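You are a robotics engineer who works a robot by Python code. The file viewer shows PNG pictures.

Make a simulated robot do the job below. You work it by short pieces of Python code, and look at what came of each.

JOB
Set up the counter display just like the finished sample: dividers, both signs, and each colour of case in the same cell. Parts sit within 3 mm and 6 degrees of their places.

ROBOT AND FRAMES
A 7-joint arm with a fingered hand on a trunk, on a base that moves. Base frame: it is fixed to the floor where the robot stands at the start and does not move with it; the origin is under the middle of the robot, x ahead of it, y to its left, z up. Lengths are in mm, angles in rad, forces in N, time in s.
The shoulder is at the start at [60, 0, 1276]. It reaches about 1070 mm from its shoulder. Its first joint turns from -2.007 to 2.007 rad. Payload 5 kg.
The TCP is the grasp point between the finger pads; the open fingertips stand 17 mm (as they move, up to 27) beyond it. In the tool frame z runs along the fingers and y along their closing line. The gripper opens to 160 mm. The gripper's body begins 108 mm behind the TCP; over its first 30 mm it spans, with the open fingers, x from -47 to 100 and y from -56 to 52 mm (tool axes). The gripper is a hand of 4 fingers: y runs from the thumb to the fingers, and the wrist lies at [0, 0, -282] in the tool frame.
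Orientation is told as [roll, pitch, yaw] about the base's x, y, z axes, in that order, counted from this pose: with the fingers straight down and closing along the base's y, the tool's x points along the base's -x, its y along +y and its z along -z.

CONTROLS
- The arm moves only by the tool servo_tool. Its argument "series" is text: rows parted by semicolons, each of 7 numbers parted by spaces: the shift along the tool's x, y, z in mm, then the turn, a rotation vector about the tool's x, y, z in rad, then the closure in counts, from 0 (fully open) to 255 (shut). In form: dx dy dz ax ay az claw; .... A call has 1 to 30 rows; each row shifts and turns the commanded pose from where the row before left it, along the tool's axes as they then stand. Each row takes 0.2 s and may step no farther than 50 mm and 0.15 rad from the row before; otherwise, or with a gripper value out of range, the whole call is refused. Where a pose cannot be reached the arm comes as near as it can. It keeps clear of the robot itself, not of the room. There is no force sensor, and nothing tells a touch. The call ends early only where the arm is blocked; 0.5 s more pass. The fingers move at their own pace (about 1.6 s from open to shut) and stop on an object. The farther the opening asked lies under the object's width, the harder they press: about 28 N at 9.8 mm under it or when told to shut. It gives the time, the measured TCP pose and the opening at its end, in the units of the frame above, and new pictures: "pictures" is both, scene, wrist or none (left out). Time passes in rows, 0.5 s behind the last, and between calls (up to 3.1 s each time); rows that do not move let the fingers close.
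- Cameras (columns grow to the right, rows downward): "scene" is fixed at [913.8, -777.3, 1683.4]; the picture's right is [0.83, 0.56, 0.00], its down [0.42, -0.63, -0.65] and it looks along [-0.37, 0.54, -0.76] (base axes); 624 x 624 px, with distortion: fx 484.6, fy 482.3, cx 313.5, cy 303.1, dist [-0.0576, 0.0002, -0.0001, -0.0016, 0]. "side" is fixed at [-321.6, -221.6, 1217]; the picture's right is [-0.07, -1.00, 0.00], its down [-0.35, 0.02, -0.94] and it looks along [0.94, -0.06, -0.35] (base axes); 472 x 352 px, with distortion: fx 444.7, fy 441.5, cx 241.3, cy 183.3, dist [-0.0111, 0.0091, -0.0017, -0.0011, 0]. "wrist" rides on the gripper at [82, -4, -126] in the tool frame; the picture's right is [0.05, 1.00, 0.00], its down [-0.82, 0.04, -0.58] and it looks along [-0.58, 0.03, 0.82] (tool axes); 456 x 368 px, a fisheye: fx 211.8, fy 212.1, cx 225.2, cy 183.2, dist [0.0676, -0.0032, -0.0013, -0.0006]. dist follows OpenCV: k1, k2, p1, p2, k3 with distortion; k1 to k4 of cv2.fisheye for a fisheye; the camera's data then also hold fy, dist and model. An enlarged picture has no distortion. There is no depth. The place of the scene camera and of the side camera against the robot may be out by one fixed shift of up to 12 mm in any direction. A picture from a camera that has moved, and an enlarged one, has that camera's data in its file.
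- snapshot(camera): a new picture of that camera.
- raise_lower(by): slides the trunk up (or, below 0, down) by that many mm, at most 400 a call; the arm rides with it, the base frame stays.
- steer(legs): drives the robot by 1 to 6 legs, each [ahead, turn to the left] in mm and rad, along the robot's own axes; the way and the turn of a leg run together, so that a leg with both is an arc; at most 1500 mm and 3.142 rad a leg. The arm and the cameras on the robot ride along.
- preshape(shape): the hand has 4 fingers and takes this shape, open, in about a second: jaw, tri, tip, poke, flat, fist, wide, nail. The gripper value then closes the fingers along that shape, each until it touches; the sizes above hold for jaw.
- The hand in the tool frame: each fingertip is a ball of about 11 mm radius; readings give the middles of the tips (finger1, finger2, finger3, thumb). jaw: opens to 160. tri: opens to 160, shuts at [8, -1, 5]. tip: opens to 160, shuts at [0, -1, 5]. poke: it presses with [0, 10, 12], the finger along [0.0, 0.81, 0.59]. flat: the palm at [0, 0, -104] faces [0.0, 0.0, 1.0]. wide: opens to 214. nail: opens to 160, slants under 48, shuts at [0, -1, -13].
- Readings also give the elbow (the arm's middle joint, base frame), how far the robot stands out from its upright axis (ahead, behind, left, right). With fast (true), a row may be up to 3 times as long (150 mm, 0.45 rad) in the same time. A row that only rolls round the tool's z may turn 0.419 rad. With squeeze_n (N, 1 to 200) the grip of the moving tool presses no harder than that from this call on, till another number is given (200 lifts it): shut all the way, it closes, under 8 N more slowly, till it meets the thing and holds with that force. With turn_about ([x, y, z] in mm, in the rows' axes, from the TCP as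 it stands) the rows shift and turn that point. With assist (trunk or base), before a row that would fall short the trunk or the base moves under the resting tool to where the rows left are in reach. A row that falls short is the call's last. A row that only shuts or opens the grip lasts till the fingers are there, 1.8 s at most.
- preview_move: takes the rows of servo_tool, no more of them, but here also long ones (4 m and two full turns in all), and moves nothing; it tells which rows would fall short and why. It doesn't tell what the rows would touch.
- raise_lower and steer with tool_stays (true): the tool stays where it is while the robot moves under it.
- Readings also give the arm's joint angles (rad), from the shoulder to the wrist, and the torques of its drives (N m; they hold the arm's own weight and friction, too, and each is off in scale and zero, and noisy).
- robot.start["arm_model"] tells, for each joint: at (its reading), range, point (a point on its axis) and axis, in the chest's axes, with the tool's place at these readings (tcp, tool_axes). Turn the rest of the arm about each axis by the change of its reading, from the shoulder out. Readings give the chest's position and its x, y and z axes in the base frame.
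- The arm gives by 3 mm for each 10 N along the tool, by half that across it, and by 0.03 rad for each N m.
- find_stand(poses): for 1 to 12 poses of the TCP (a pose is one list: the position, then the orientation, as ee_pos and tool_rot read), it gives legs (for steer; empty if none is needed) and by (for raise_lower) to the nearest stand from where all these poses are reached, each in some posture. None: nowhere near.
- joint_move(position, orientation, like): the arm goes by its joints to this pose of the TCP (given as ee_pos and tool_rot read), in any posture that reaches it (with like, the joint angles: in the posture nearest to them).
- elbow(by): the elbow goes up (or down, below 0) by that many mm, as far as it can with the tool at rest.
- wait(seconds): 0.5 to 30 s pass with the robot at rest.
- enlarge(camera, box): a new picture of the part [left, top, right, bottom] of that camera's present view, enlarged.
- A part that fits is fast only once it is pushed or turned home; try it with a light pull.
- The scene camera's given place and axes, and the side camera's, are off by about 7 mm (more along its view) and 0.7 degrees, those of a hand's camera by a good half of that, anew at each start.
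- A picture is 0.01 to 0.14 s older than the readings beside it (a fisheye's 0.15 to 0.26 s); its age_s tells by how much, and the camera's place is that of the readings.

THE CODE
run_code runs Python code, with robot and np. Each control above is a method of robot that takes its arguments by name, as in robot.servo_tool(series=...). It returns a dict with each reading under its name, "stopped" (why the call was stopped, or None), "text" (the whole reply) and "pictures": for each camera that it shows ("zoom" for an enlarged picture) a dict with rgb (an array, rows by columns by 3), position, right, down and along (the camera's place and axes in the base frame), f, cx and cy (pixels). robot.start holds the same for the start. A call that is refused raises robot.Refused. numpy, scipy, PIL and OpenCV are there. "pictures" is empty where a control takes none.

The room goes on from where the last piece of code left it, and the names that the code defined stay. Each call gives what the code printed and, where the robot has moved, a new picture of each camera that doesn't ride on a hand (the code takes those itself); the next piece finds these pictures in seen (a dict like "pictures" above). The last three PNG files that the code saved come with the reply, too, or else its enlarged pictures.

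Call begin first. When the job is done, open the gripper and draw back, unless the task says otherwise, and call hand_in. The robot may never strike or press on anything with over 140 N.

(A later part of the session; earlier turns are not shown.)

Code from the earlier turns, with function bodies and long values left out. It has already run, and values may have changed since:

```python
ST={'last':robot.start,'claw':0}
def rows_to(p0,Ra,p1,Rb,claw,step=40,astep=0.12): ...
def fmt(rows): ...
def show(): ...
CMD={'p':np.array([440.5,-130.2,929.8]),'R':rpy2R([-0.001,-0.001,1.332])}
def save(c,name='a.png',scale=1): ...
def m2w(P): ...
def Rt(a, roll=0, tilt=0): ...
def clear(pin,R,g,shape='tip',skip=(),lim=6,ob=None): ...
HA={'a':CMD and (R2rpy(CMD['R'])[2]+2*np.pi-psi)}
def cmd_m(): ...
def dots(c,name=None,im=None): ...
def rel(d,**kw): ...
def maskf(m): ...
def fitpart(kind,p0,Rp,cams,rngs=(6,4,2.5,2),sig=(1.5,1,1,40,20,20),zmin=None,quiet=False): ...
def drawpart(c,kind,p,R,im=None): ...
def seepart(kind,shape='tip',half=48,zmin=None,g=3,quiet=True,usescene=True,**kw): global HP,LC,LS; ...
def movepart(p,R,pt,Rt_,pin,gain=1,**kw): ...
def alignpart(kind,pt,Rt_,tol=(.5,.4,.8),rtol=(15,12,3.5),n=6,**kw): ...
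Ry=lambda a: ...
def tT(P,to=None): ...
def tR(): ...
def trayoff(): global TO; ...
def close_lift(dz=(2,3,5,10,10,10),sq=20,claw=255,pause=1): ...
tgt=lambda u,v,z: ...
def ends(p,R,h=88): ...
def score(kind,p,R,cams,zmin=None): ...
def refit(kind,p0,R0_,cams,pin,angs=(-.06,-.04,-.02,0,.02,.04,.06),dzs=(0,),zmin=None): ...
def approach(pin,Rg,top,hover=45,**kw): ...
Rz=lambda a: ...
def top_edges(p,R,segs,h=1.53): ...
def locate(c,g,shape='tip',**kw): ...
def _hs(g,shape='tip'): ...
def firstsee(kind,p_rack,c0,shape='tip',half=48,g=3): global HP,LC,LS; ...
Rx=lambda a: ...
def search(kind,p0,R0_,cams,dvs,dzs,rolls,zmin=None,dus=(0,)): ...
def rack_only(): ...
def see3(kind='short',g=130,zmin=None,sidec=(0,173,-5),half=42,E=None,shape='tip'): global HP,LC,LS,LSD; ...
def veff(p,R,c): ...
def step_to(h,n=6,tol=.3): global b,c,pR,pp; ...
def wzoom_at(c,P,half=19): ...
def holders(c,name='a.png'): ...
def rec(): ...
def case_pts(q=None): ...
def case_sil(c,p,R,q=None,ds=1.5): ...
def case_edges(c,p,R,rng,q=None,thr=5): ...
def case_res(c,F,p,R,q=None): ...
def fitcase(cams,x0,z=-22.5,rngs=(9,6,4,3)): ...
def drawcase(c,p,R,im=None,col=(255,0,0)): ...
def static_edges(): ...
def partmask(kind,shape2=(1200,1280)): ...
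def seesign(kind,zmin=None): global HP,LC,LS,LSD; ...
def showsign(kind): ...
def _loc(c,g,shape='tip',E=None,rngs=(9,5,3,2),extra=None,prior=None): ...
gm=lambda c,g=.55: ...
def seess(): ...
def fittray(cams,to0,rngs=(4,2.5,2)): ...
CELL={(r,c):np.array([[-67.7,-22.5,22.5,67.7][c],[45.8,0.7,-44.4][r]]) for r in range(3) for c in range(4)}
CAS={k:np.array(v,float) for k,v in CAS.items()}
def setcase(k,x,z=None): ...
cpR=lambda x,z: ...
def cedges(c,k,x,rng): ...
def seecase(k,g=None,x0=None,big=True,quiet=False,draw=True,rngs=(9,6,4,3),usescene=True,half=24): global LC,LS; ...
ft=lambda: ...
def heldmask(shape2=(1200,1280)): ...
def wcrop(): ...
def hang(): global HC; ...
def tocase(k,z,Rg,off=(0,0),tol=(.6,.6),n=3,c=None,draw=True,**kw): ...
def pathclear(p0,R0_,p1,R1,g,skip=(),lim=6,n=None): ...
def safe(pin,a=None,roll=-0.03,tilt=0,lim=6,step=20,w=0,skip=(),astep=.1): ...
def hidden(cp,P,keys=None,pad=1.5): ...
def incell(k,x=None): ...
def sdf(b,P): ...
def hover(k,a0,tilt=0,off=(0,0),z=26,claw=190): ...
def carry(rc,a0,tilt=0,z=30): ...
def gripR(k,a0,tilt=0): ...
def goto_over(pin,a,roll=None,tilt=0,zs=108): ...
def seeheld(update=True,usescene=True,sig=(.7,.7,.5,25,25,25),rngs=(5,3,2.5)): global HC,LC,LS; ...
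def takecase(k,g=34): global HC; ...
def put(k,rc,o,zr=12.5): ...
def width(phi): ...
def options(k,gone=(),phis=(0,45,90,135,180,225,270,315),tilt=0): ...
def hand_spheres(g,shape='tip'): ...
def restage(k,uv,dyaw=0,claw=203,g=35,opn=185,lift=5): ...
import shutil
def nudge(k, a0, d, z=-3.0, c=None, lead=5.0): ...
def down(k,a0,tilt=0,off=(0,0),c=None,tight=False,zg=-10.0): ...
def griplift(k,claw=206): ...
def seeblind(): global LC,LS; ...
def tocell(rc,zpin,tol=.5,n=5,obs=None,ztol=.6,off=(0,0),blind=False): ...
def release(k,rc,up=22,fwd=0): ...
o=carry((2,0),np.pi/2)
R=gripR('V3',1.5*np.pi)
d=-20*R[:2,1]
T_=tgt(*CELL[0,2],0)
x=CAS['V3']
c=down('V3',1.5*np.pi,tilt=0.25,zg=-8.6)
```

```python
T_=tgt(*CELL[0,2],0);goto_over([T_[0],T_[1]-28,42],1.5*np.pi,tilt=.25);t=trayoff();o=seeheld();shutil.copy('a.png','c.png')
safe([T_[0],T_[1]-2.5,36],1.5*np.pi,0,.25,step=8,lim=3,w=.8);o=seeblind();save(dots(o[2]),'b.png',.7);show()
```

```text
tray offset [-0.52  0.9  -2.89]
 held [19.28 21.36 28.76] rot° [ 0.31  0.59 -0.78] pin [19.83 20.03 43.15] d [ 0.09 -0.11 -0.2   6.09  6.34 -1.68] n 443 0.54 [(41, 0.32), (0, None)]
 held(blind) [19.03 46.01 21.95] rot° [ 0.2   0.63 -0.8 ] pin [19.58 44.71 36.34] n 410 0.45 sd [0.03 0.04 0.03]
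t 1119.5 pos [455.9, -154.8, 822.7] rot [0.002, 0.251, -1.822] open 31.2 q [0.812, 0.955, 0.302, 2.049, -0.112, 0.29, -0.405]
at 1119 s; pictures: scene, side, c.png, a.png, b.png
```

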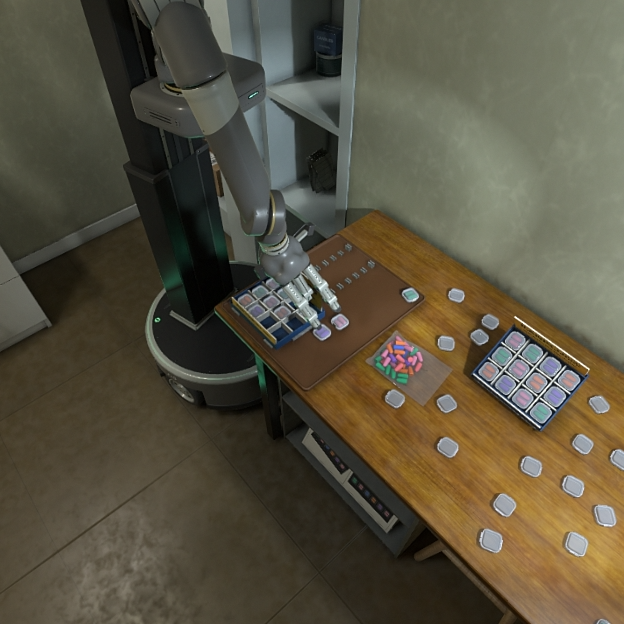

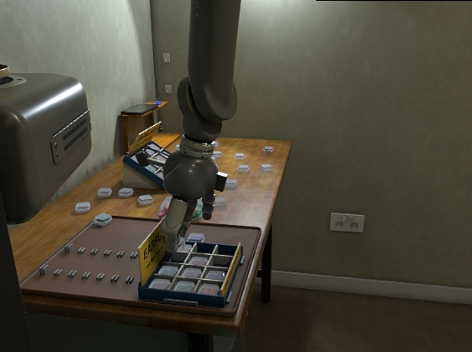

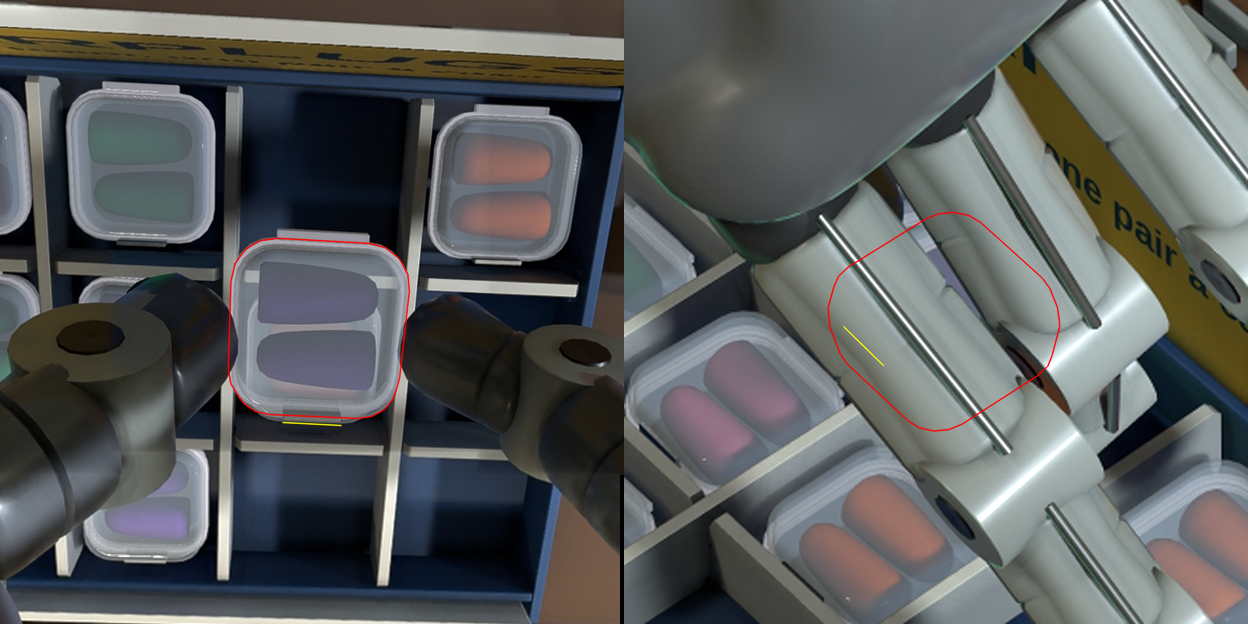

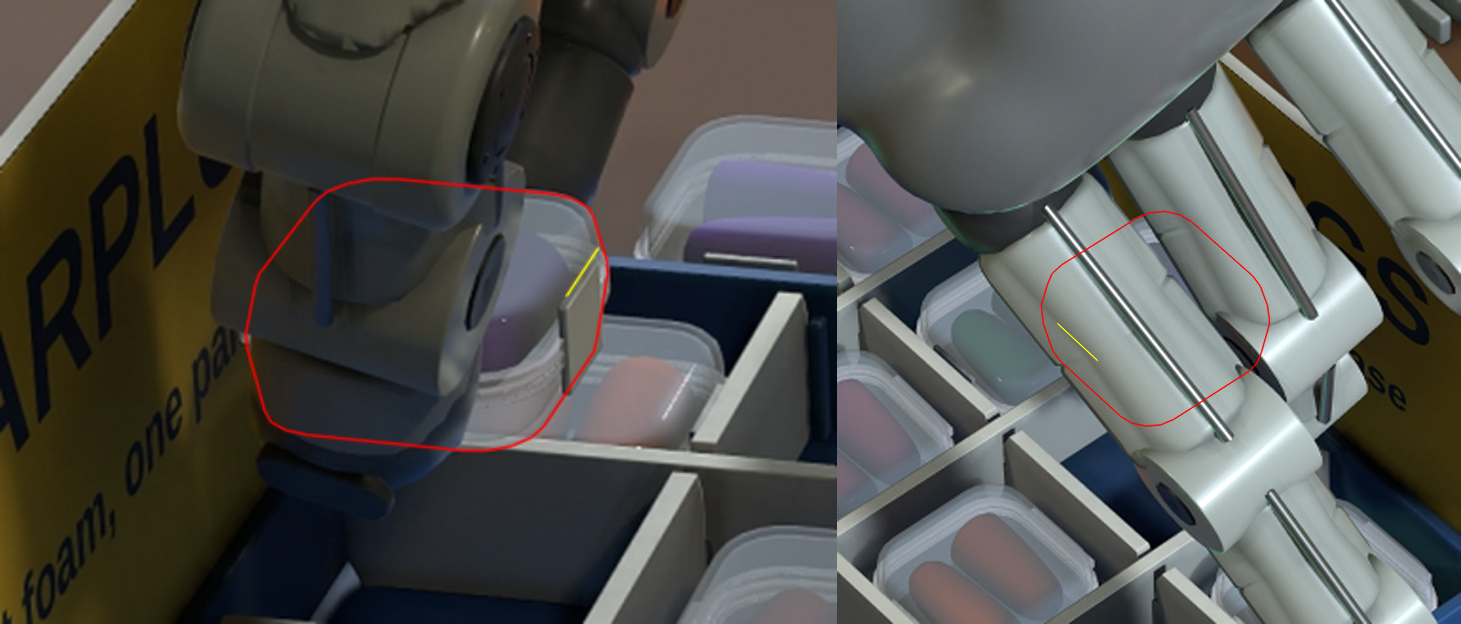

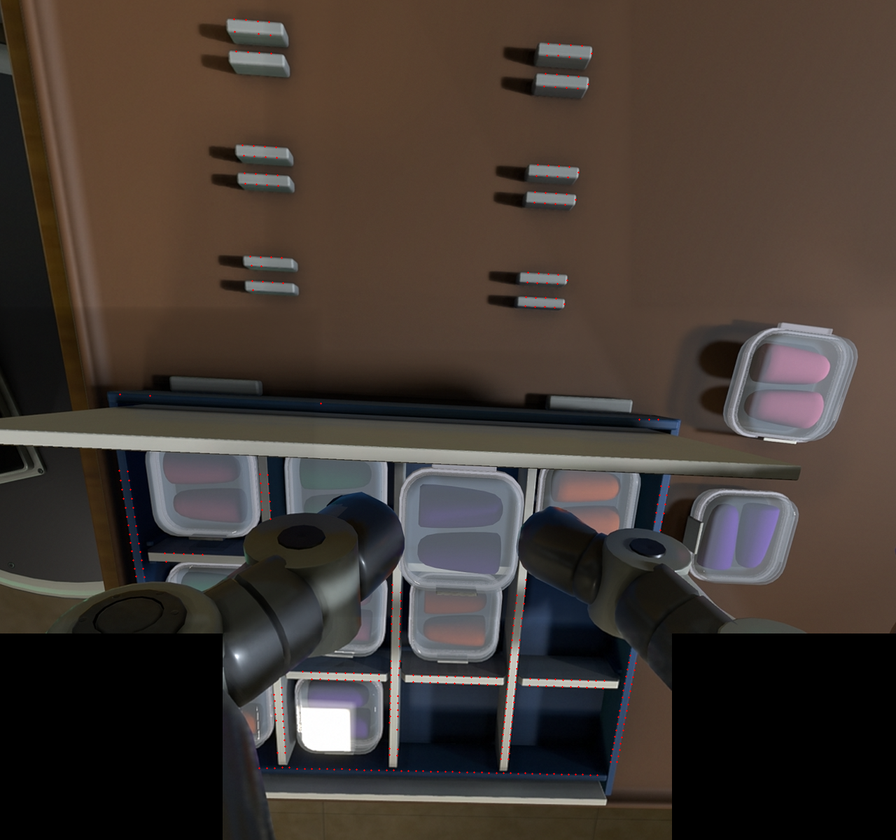

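```python
TO=np.array([-0.52,0.73,-0.2]);o=seeblind()
o=tocell((0,2),20,tol=1.2,ztol=1.5,obs=o,blind=True);o=tocell((0,2),13.9,obs=o,n=6,tol=.7,ztol=1.0,blind=True);shutil.copy('a.png','b.png')
p,R,c=o;e=tgt(*CELL[0,2],0)[:2]-(p+R@[0,0,8])[:2];assert np.abs(e).max()<1.1
c=release('V3',(0,2),fwd=40)
```

```text
held(blind) [19.13 45.95 22.08] rot° [ 0.23  0.73 -0.77] pin [19.72 44.65 36.47] n 416 0.45 sd [0.04 0.04 0.02]
 held(blind) [22.39 45.05  5.71] rot° [ 0.24  0.11 -0.25] pin [22.83 43.74 20.1 ] n 398 0.39 sd [0.03 0.03 0.02]
 held(blind) [22.39 46.46  5.48] rot° [ 0.24  0.11 -0.24] pin [22.83 45.15 19.88] n 393 0.39 sd [0.03 0.03 0.02]
  cell err [-0.41  0.1   0.12] rot° [-0.   -0.1   0.23]
 held(blind) [21.8  46.96 -0.75] rot° [ 0.23  0.11 -0.25] pin [22.24 45.66 13.64] n 381 0.41 sd [0.02 0.03 0.02]
  cell err [ 0.17 -0.4   0.26] rot° [-0.   -0.11  0.24]
  V3 [21.18 46.24  0.16] moved [-0.81 -0.29  0.16] pin [22.37  5.9  46.98] rel [22.63 -1.9  74.38] n 555 w 62 0.18 s 7 0.41 oth {}
IN CELL V3 (0, 2) [-0.81 -0.29  0.17]
at 1129 s; pictures: scene, side, b.png, a.png
```

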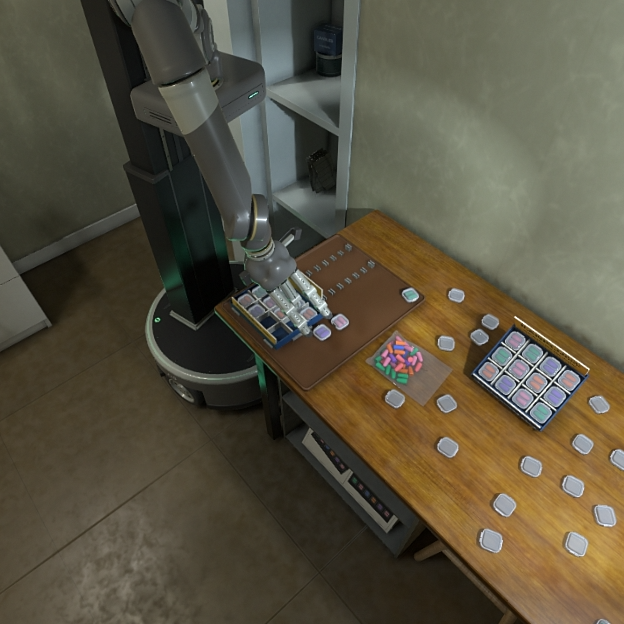

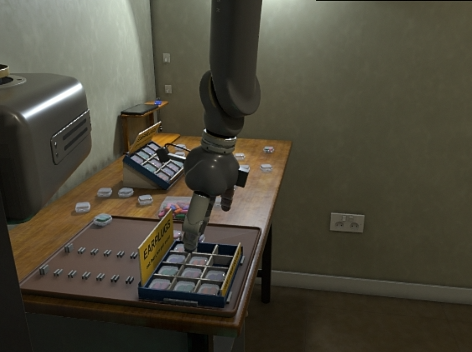

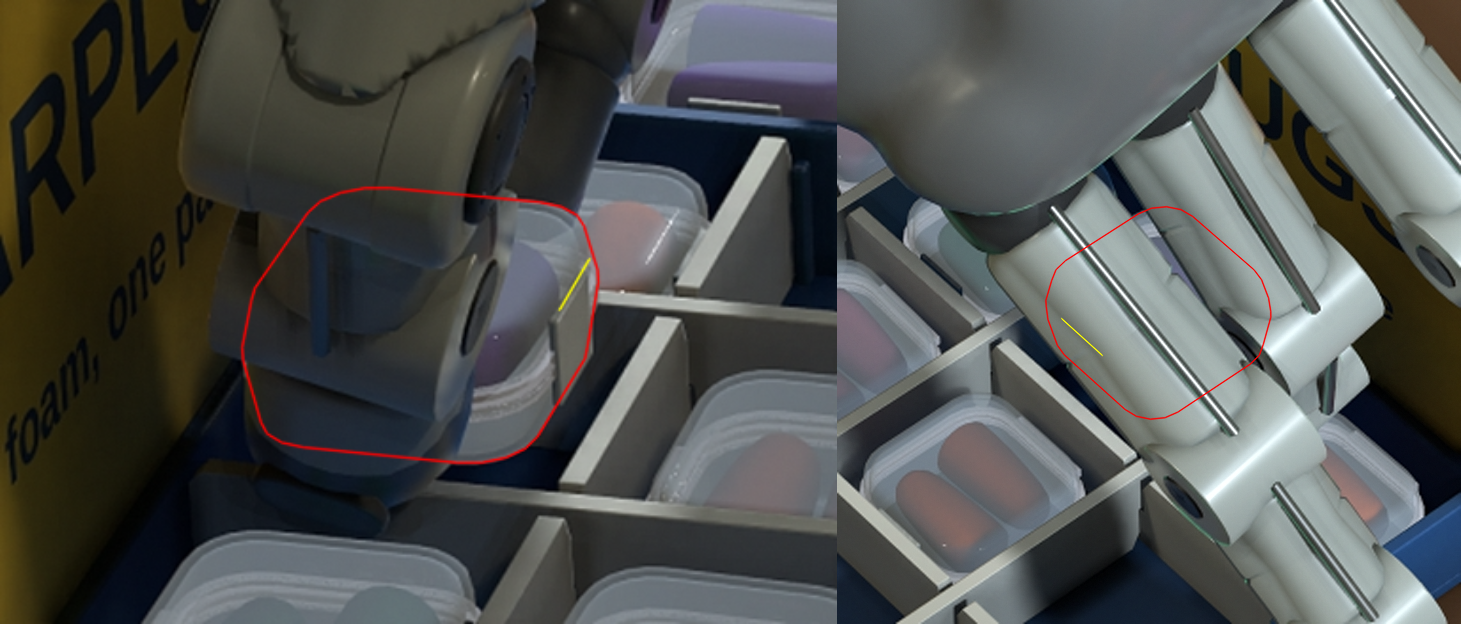

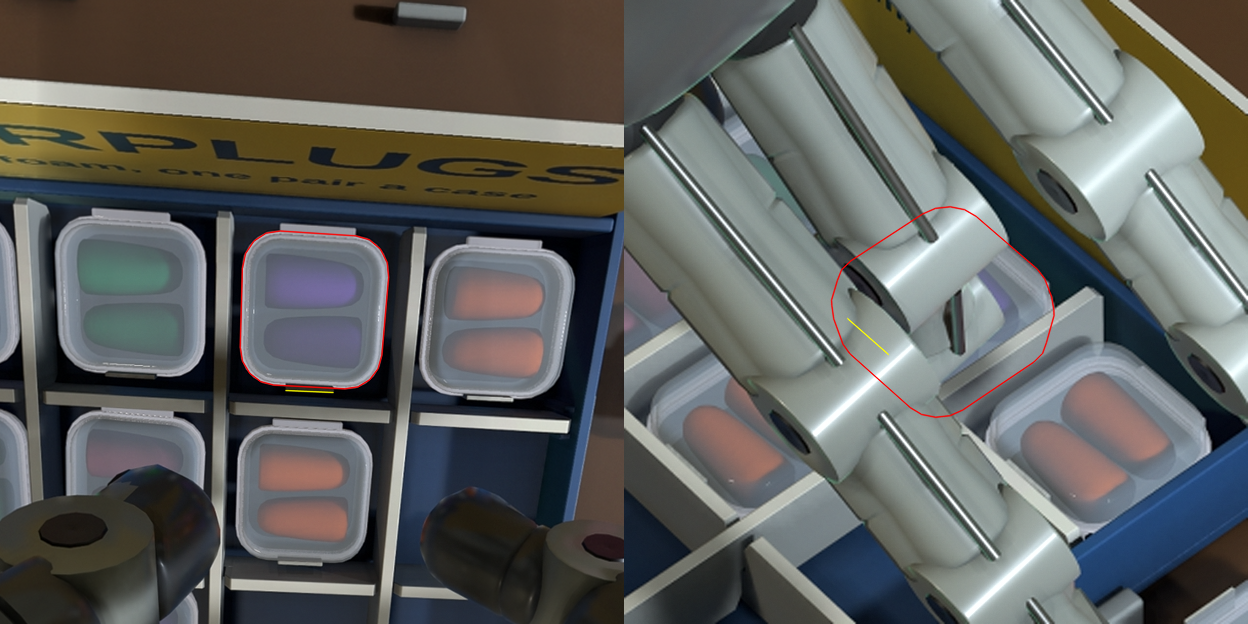

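```python
a0=np.pi/2+np.radians(315);x=CAS['P3'];R=Rt(a0+np.radians(x[2]),0,0)
print(clear(np.r_[x[:2],-10],R,49,'tip2',skip=('mat','table'),lim=9))
c=hover('P3',a0,claw=177);show();c=down('P3',a0,c=c)
```

```text
{'P3': (3.2, 'finger'), 'V1': (6.1, 'thumb'), 'h1+1': (6.4, 'crept')}
  P3 [131.98  89.45  -3.53] moved [0.07 0.09 0.04] pin [126.75  89.66  25.92] rel [-3.7  -3.5  48.44] n 197 w 87 0.31 s 52 0.39 oth {}
t 1138.8 pos [570.9, -134.7, 812.8] rot [0.0, -0.001, 0.474] open 48.0 q [0.614, 1.084, 0.438, 1.758, -1.028, 0.588, -1.785]
 clearance {'P3': (2.7, 'finger')} crept {}
  P3 [131.79  89.25  -4.12] it 3 pin [132.72  88.56   7.03] err [-0.93  0.69 -0.03] rot [ 3.16 -3.52 -0.44] w 86 0.33 s 23 1.98
  P3 [132.2   89.2   -3.85] it 2 pin [132.43  88.97  -8.25] err [-0.23  0.23 -0.05] rot [3.95 1.8  3.87] w 86 0.28 s 28 0.70
  z -9.44 cmd -9.03
  z -9.65 cmd -9.57
  at [132.6   89.1   -9.65] case [132.2   89.26  -3.91]
at 1147 s; pictures: scene, side, a.png
```

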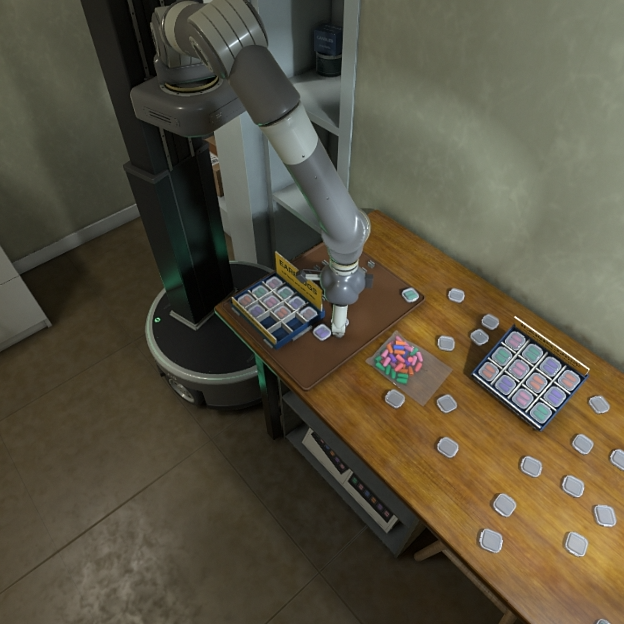

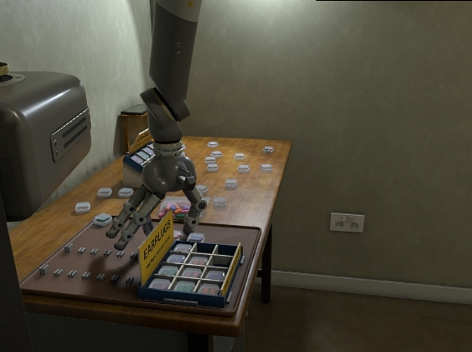

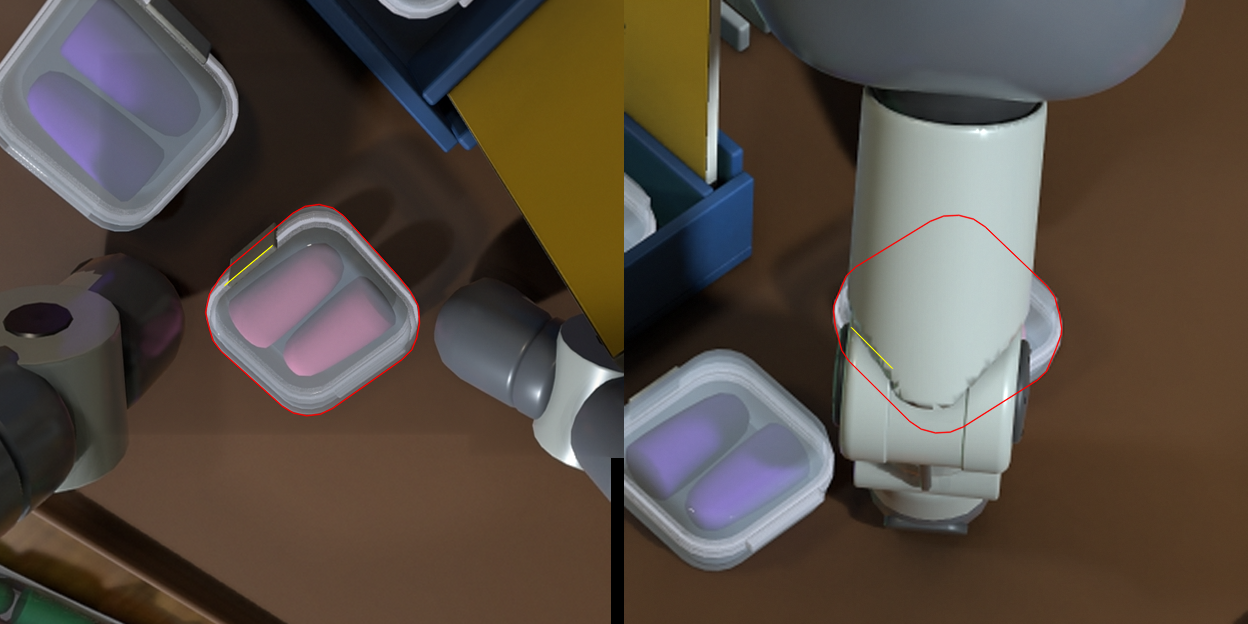

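```python
c=restage('P3',(110,240),claw=194,g=42,opn=177,lift=8)
```

```text
194 t 1149.5 open 41.0 [[29.7, 119.1, -10.1], [-0.2, 30.1, 5.6], [-30.1, 114.5, -5.7], [0.1, -33.6, 4.9]]
  P3 [132.89  88.54  -3.81] moved [ 0.68 -0.66  0.04] pin [132.57  89.14  -9.77] rel [ 0.15 -0.65 12.73] n 111 w 59 0.11 s 28 0.65 oth {}
t 1151.2 hang [ 0.15 -0.73 13.17] rot° [-0.43  1.16 -3.62] 45 0.09 open 41.0 spare 119.1
 held [108.33 238.29 -13.86] rot° [-0.33  1.12 -3.64] pin [107.99 238.84  -0.72] d [-0.03  0.1   0.03  1.38  4.32  1.36] n 69 0.16 [(48, 0.11)]
  P3 [110.   240.04  -3.73] moved [ 1.68  1.76 -0.09] pin [108.92 240.78  28.21] rel [-0.29 -1.25 50.71] n 70 w 87 0.31 s 68 0.67 oth {}
at 1163 s; pictures: scene, side, a.png
```

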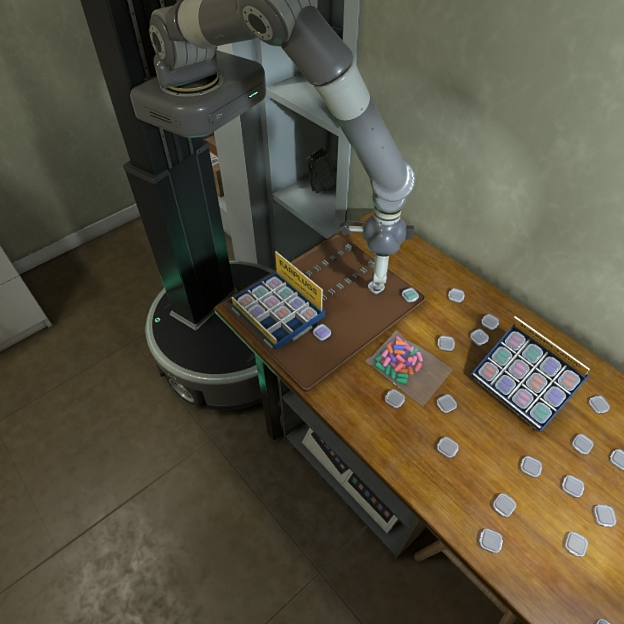

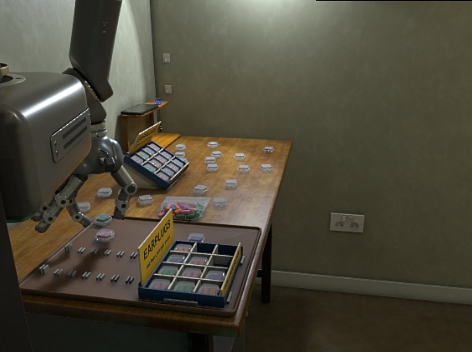

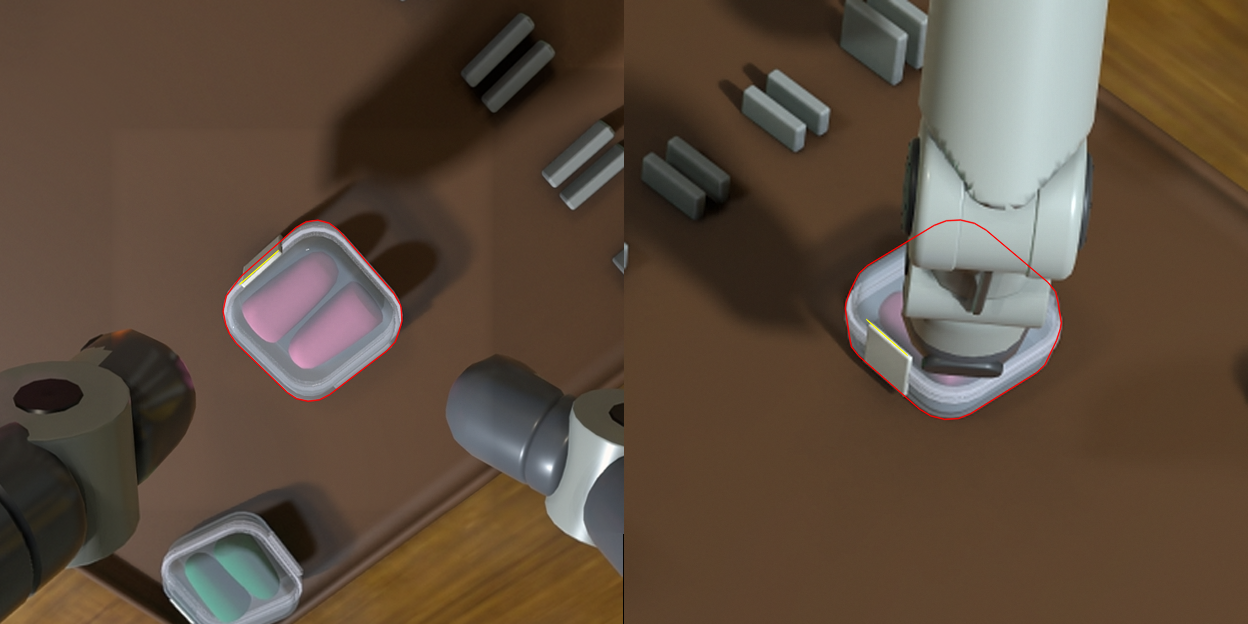

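```python
c=hover('V1',2.5*np.pi);show();c=down('V1',2.5*np.pi,c=c);griplift('V1')
```

```text
V1 [127.33  35.84 -90.2 ] moved [0.24 0.18 0.08] pin [127.55  37.12  27.27] rel [ 0.27 -1.36 49.76] n 247 w 85 0.32 s 65 1.02 oth {}
t 1168.5 pos [558.9, -184.8, 814.2] rot [0.004, -0.002, -0.245] open 42.0 q [0.635, 1.052, 0.34, 1.751, -0.833, 0.532, -1.278]
 clearance {} crept {}
  V1 [127.38  35.63 -90.38] it 3 pin [126.88  35.5    5.91] err [0.5  0.14 1.09] rot [-0.39  2.43 -0.  ] w 85 0.36 s 57 0.41
  V1 [127.37  35.65 -90.41] it 2 pin [127.85  35.69  -7.69] err [-0.48 -0.04 -0.61] rot [-0.36  2.61 -0.22] w 84 0.46 s 51 0.40
  z -8.78 cmd -9.36
  z -9.98 cmd -10.43
  at [127.38  36.34  -9.98] case [127.39  35.66 -90.38]
206 t 1179.6 open 32.5 [[29.8, 116.0, -8.0], [0.1, 27.1, 5.3], [-30.1, 115.8, -6.9], [-0.4, -27.9, 4.3]]
  V1 [127.34  36.88 -90.36] moved [-0.03  1.23  0.06] pin [127.39  36.33 -10.03] rel [ 0.06  0.56 12.47] n 201 w 55 0.33 s 37 0.47 oth {}
t 1181.2 hang [ 0.02  0.5  12.79] rot° [ -0.68  -0.57 -90.49] 56 0.24 open 32.5 spare 116.0
t 1182.7 hang [ 0.01  0.48 12.83] rot° [ -0.83  -0.74 -90.52] 56 0.20 open 32.5 spare 116.0
at 1183 s; pictures: scene, side, a.png
```

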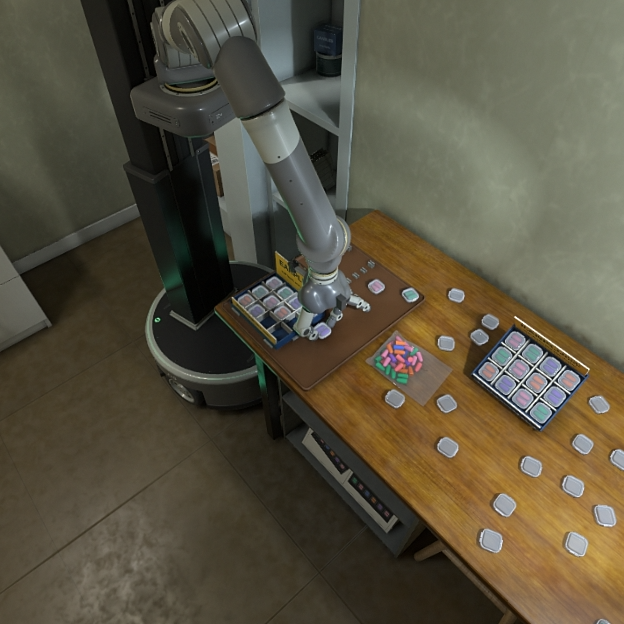

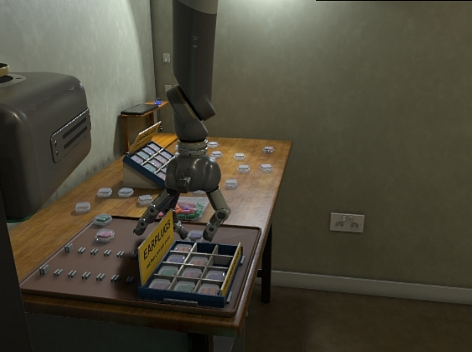

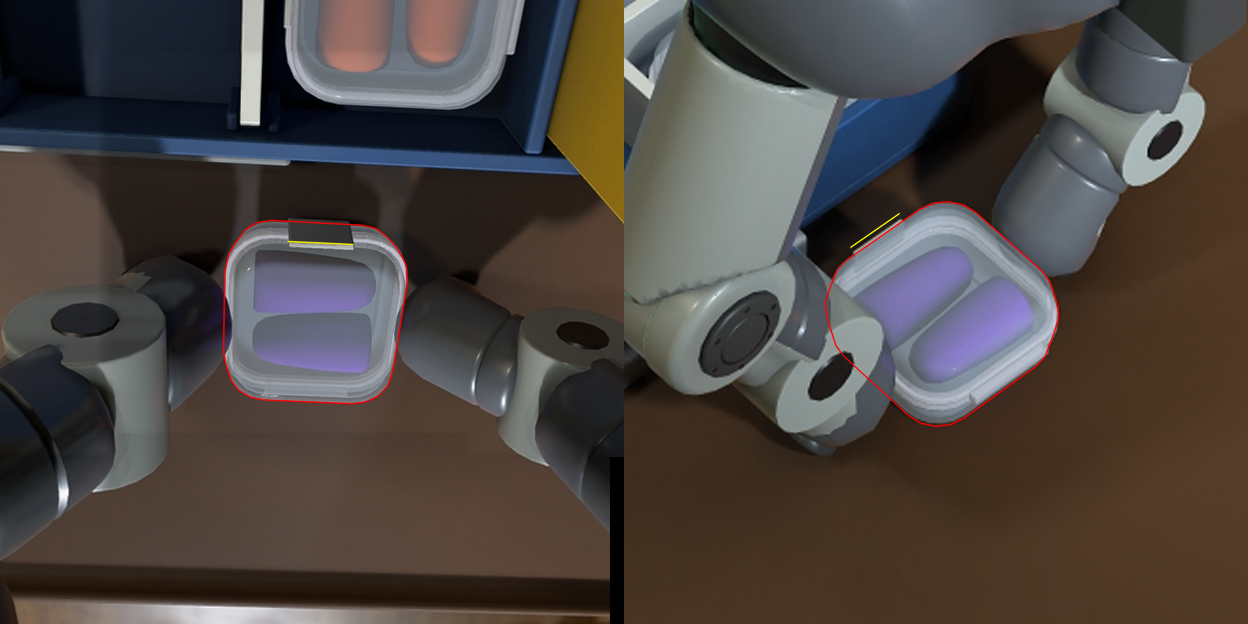

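```python
safe([160,10,12],HA['a'],0,lim=3,step=8,skip=('mat','table'));safe([160,0,42],HA['a'],0,lim=6,step=10)
safe([160,0,42],np.pi/2,0,lim=12,astep=.08,w=.6);hang();show()
def carry(rc,a0,tilt=0,z=30):
    T_=tgt(*CELL[rc],0);goto_over([T_[0],T_[1],z],a0,tilt=tilt);return seeheld()
t=trayoff();o=carry((1,3),np.pi/2);print(clear(np.r_[tgt(*CELL[1,3],0)[:2],12],o[2]['R'],34,lim=12))
```

```text
t 1199.6 hang [-0.01  0.43 12.93] rot° [-0.5  -1.01 -0.23] 56 0.32 open 32.5 spare 116.0
t 1199.6 pos [580.1, -230.7, 828.8] rot [-0.003, -0.002, 1.326] open 32.5 q [0.002, 1.133, -0.559, 1.637, 0.719, 0.759, 2.128]
tray offset [-0.66  0.71  0.5 ]
 held [64.8   0.58 18.72] rot° [-0.6  -0.82 -0.92] pin [65.24  0.38 31.9 ] d [ 0.05  0.18 -0.25 -2.72 -0.41 -7.55] n 320 0.24 [(56, 0.53), (21, 1.0)]
{'wr': (1.6, 'thumb'), 'stopR': (11.4, 'thumbnail'), 'L1': (11.9, 'crept'), 'L2': (11.1, 'crept'), 'S-45': (10.7, 'crept'), 'S45': (0.9, 'finger'), 'O1': (3.0, 'fingernail')}
at 1202 s; pictures: scene, side, a.png
```

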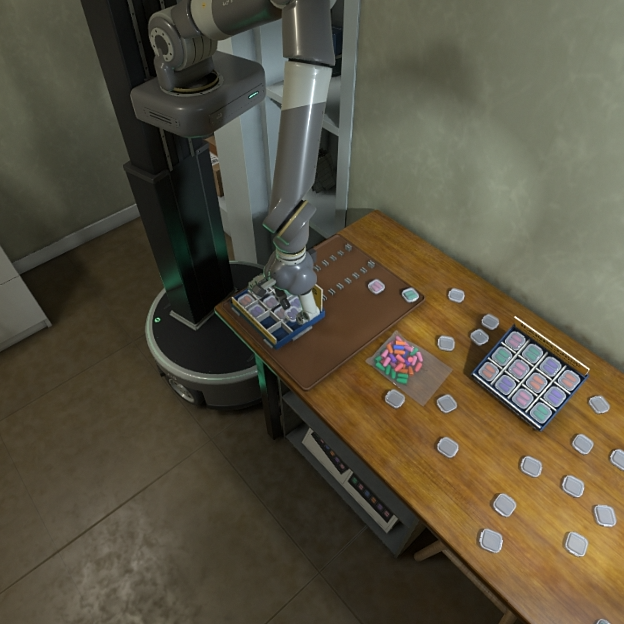

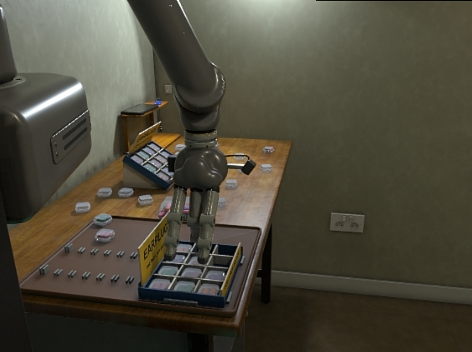

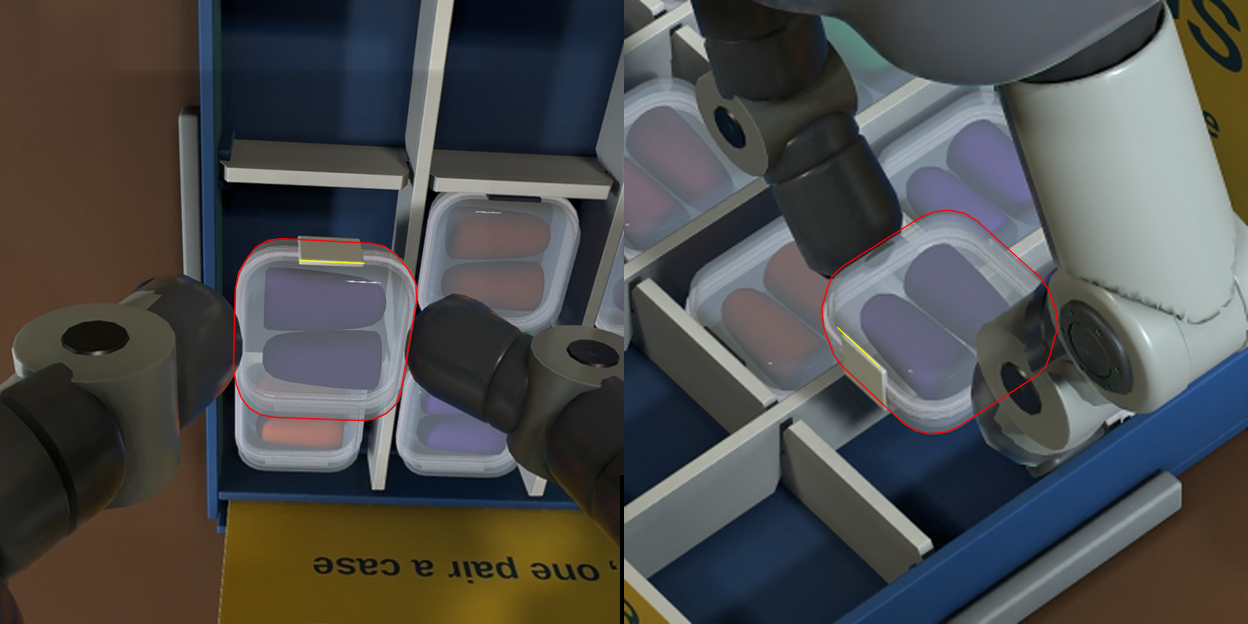

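```python
c=put('V1',(1,3),o)
x=CAS['G2'];R=gripR('G2',1.5*np.pi)
for L in(20,30,40,50):
    d=-L*R[:2,1];print(L,pathclear(np.r_[x[:2],-2.8],R,np.r_[x[:2]+d*(L+5)/L,-2.8],R,40,skip=('G2',),lim=6),clear(np.r_[x[:2]+d,-10],R,40,'tip2',skip=('G2','mat','table'),lim=8))
print(robot.preview_move(series=fmt(rows_to(CMD['p'],CMD['R'],m2w([187,284,110]),CMD['R'],190,100,1)))['text'][:400])
```

```text
held [68.05  1.58  5.49] rot° [ 0.38 -1.08  0.19] pin [68.52  1.46 18.39] d [ 0.   -0.09  0.28 15.63 -7.22  2.33] n 310 0.25 [(56, 0.4)]
 held [67.19  1.11  5.43] rot° [ 0.8   0.93 -0.25] pin [68.    1.   18.43] d [-0.09  0.01 -0.11  9.34 15.58 -8.31] n 312 0.28 [(56, 0.36)]
  cell err [-0.28  0.44  0.57] rot° [ 0.02 -0.92  0.27]
 held [67.61  1.47 -0.3 ] rot° [ 1.38 -0.1   0.4 ] pin [68.3   1.23 12.8 ] d [-0.03  0.12 -0.1   8.98 -5.92 11.12] n 297 0.27 [(57, 0.38)]
  cell err [-0.56  0.16 -0.3 ] rot° [-0.01  0.11 -0.39]
  V1 [67.72  1.31  0.58] moved [ 0.68 -0.13  0.58] pin [67.3   1.07 34.44] rel [-0.18 -1.22 53.93] n 429 w 69 0.18 s 28 1.15 oth {}
IN CELL V1 (1, 3) [ 0.68 -0.13  0.55]
20 {'mat': (6.0, 'thumbnail'), 'rimB': (-0.5, 'fingernail')} {'rimB': (1.1, 'finger'), 'e0': (-3.9, 'crept')}
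30 {'mat': (6.0, 'thumbnail'), 'rimB': (-0.5, 'fingernail')} {'rimB': (7.9, 'finger'), 'e0': (-2.9, 'crept')}
40 {'mat': (6.0, 'thumbnail'), 'rimB': (-0.5, 'fingernail')} {'e0': (-0.7, 'crept')}
50 {'mat': (6.0, 'thumbnail'), 'rimB': (-0.5, 'fingernail')} {'e0': (5.1, 'spare-30')}
every row is in reach
fingertips at the last pose, as now bent (base frame): [[551.0, 38.0, 906.0], [648.0, 45.0, 887.0], [562.0, 97.0, 909.0], [709.0, 31.0, 888.0]]
at 1210 s; pictures: scene, side, a.png
```

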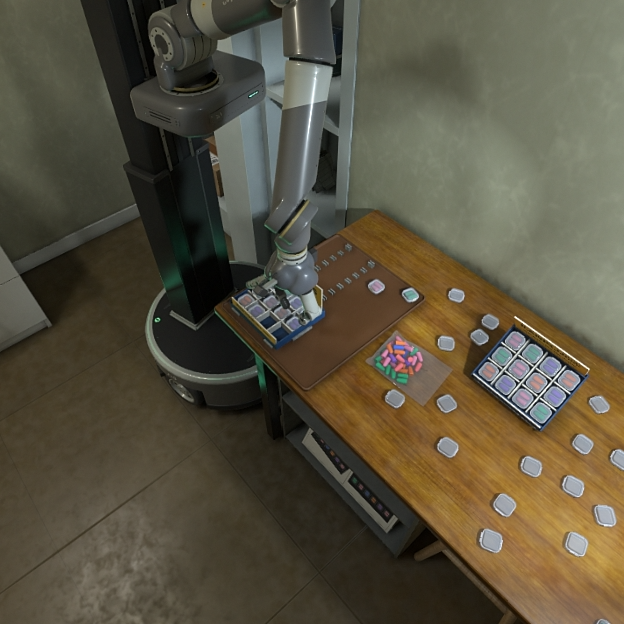

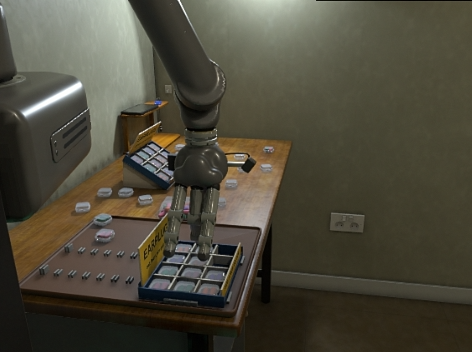

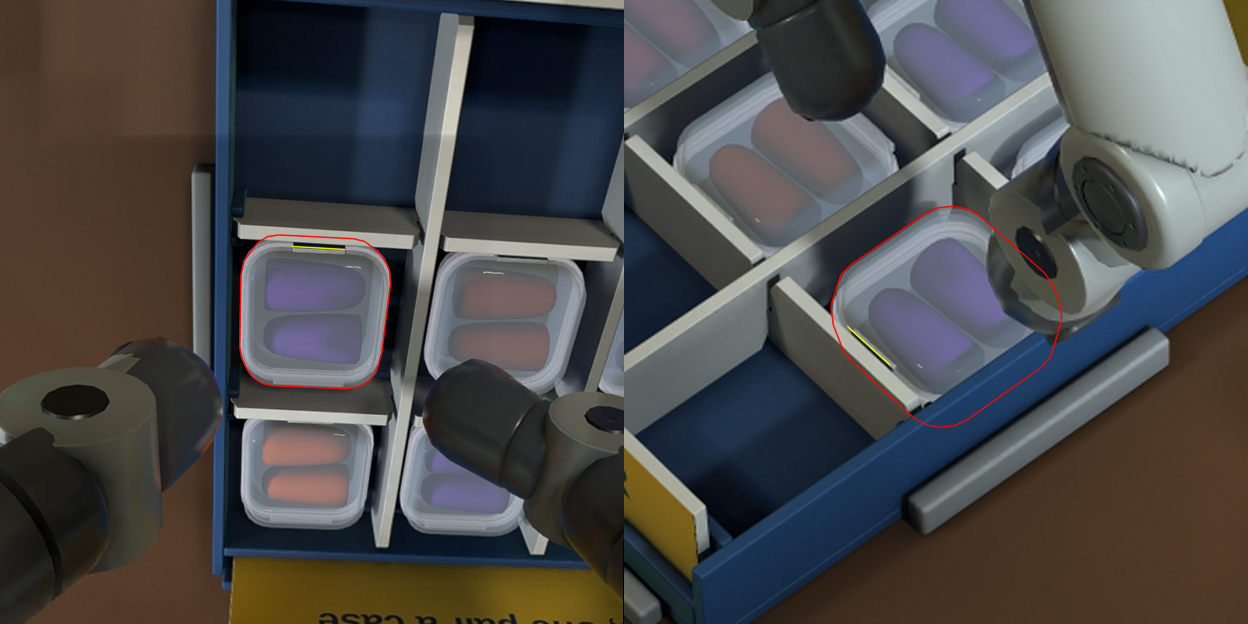

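```python
c=hover('G2',1.5*np.pi);show();print(ST['last']['elbow'])
R=gripR('G2',1.5*np.pi);c=nudge('G2',1.5*np.pi,-22*R[:2,1],z=-2.8,c=c);shutil.copy('a.png','b.png')
Rg=gripR('G2',1.5*np.pi);HA['a']=1.5*np.pi+np.radians(CAS['G2'][2]);c=tocase('G2',-5,Rg,tol=(.8,.8),n=4,c=c)
d=-32*Rg[:2,1];x0=CAS['G2'].copy();print(pathclear(c['pin'],Rg,c['pin']+np.r_[d*37/32,0],Rg,40,skip=('G2',),lim=6))
rel(np.r_[d*36.5/32,0],step=2,w=.5);rel(np.r_[-d*4.5/32,0],step=2,w=.6);x,c=seecase('G2',x0=x0+np.r_[d,0],rngs=(20,14,9,6,4,3));setcase('G2',x)
print(clear(np.r_[x[:2],-10],gripR('G2',1.5*np.pi),40,'tip2',skip=('G2','mat','table'),lim=8))
```

```text
G2 [187.7  283.49  74.68] moved [ 0.13 -0.19 -0.31] pin [187.94 283.85  26.27] rel [ 0.14 -0.47 48.76] n 0 w 86 0.18 s 72 0.54 oth {}
t 1224.8 pos [678.5, 36.8, 812.9] rot [0.001, 0.004, -0.509] open 40.4 q [0.154, 1.176, 0.319, 1.407, -0.7, 0.745, -0.862]
[428.8, -44.6, 1386.9]
  G2 [187.67 283.5   74.75] it 2 pin [186.61 283.65   6.26] err [ 1.06 -0.15  0.74] rot [-0.38  0.34 -4.97] w 85 0.18 s 60 0.47
  G2 [187.7  283.47  74.69] it 2 pin [187.15 283.82  -2.44] err [ 0.55 -0.35 -0.36] rot [-0.92  0.55 -4.49] w 85 0.21 s 57 0.37
  G2 [181.02 263.25  70.78] moved [-0.87  0.98 -3.9 ] pin [182.1 262.6  -3.2] rel [ 1.23  0.35 19.3 ] n 0 w 84 0.22 s 55 0.39 oth {}
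  G2 [181.04 263.25  70.6 ] it 2 pin [180.87 262.61  -4.35] err [ 0.17  0.64 -0.65] rot [ 0.02  0.1  -1.62] w 84 0.24 s 56 0.43
{'mat': (4.4, 'thumbnail')}
  G2 [167.71 234.08  65.14] moved [-2.79  1.05 -5.46] pin [171.77 232.39  -4.7 ] rel [ 4.42  0.26 17.79] n 10 w 85 0.21 s 55 0.41 oth {}
{}
at 1245 s; pictures: scene, side, b.png, a.png
```

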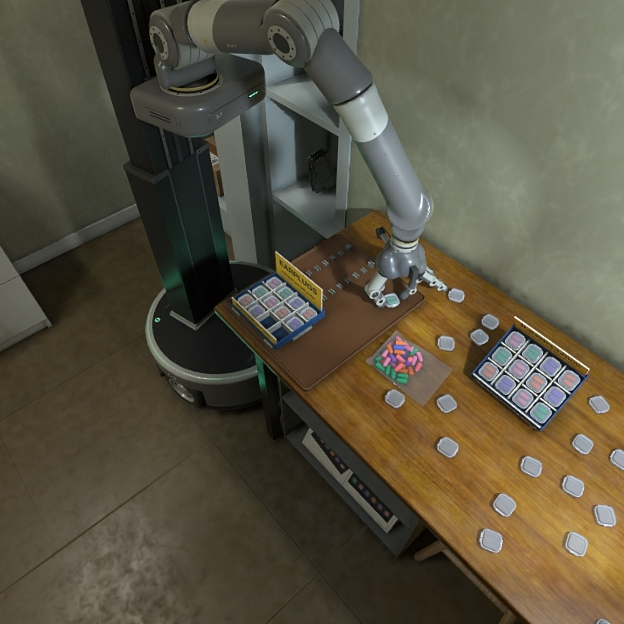

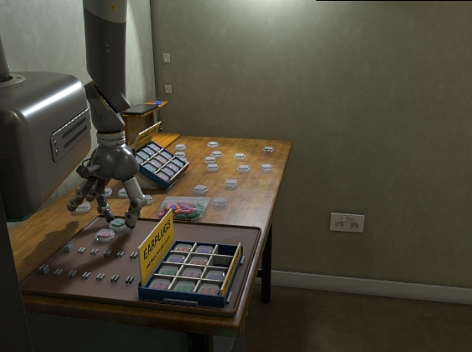

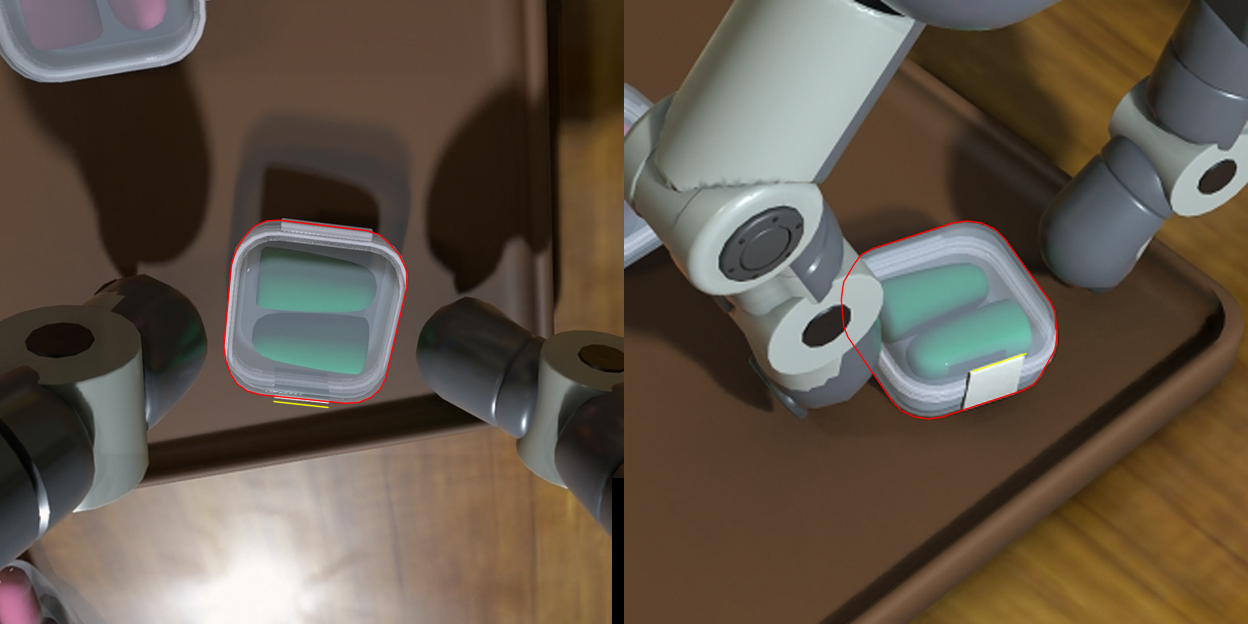

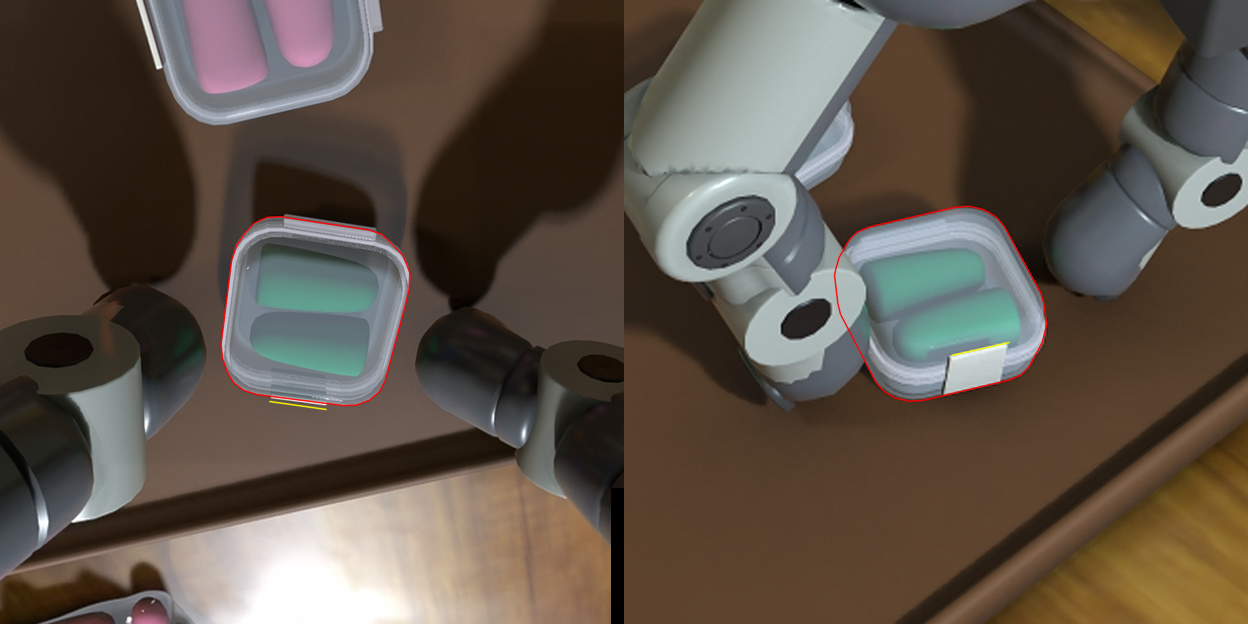

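```python
c=down('G2',1.5*np.pi,c=c,tight=True);griplift('G2');t=trayoff();o=carry((2,3),1.5*np.pi);print(clear(np.r_[tgt(*CELL[2,3],0)[:2],12],o[2]['R'],34,lim=12))
```

```text
clearance {'G2': (2.7, 'finger')} crept {}
  G2 [167.73 234.11  64.99] it 2 pin [167.4  233.69  -3.06] err [0.33 0.43 0.56] rot [-0.03  0.23 -3.79] w 86 0.22 s 62 0.35
  G2 [167.74 234.1   64.96] it 1 pin [167.29 233.79  -7.58] err [ 0.46  0.31 -0.72] rot [ 0.39 -0.72 -3.32] w 85 0.23 s 54 0.46
  z -8.77 cmd -9.42
  z -9.88 cmd -10.51
  at [168.14 234.64  -9.88] case [167.72 234.14  64.99]
206 t 1252.4 open 34.7 [[29.9, 120.9, -11.5], [0.3, 26.1, 6.5], [-30.8, 121.8, -11.6], [0.2, -30.2, 4.5]]
  G2 [167.58 234.06  64.93] moved [-0.17 -0.04 -0.03] pin [168.03 234.57 -10.07] rel [ 0.18 -0.64 12.43] n 14 w 58 0.22 s 39 0.66 oth {}
t 1254.2 hang [ 0.21 -0.76 12.83] rot° [ 0.52 -0.91 64.85] 55 0.23 open 32.2 spare 115.6
t 1255.7 hang [ 0.25 -0.73 12.81] rot° [ 0.78 -1.15 64.87] 53 0.19 open 32.2 spare 115.6
tray offset [-0.39  0.68 -0.08]
 held [ 67.64 -43.88  15.94] rot° [-0.43 -1.15 -0.42] pin [ 68.25 -44.02  28.68] d [  0.08  -0.09   0.07 -17.5    3.64  -1.59] n 317 0.22 [(64, 0.24), (17, 1.09)]
{'wr': (1.1, 'fingernail'), 'L2': (11.3, 'thumb'), 'S45': (1.4, 'thumb')}
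at 1263 s; pictures: scene, side, a.png
```

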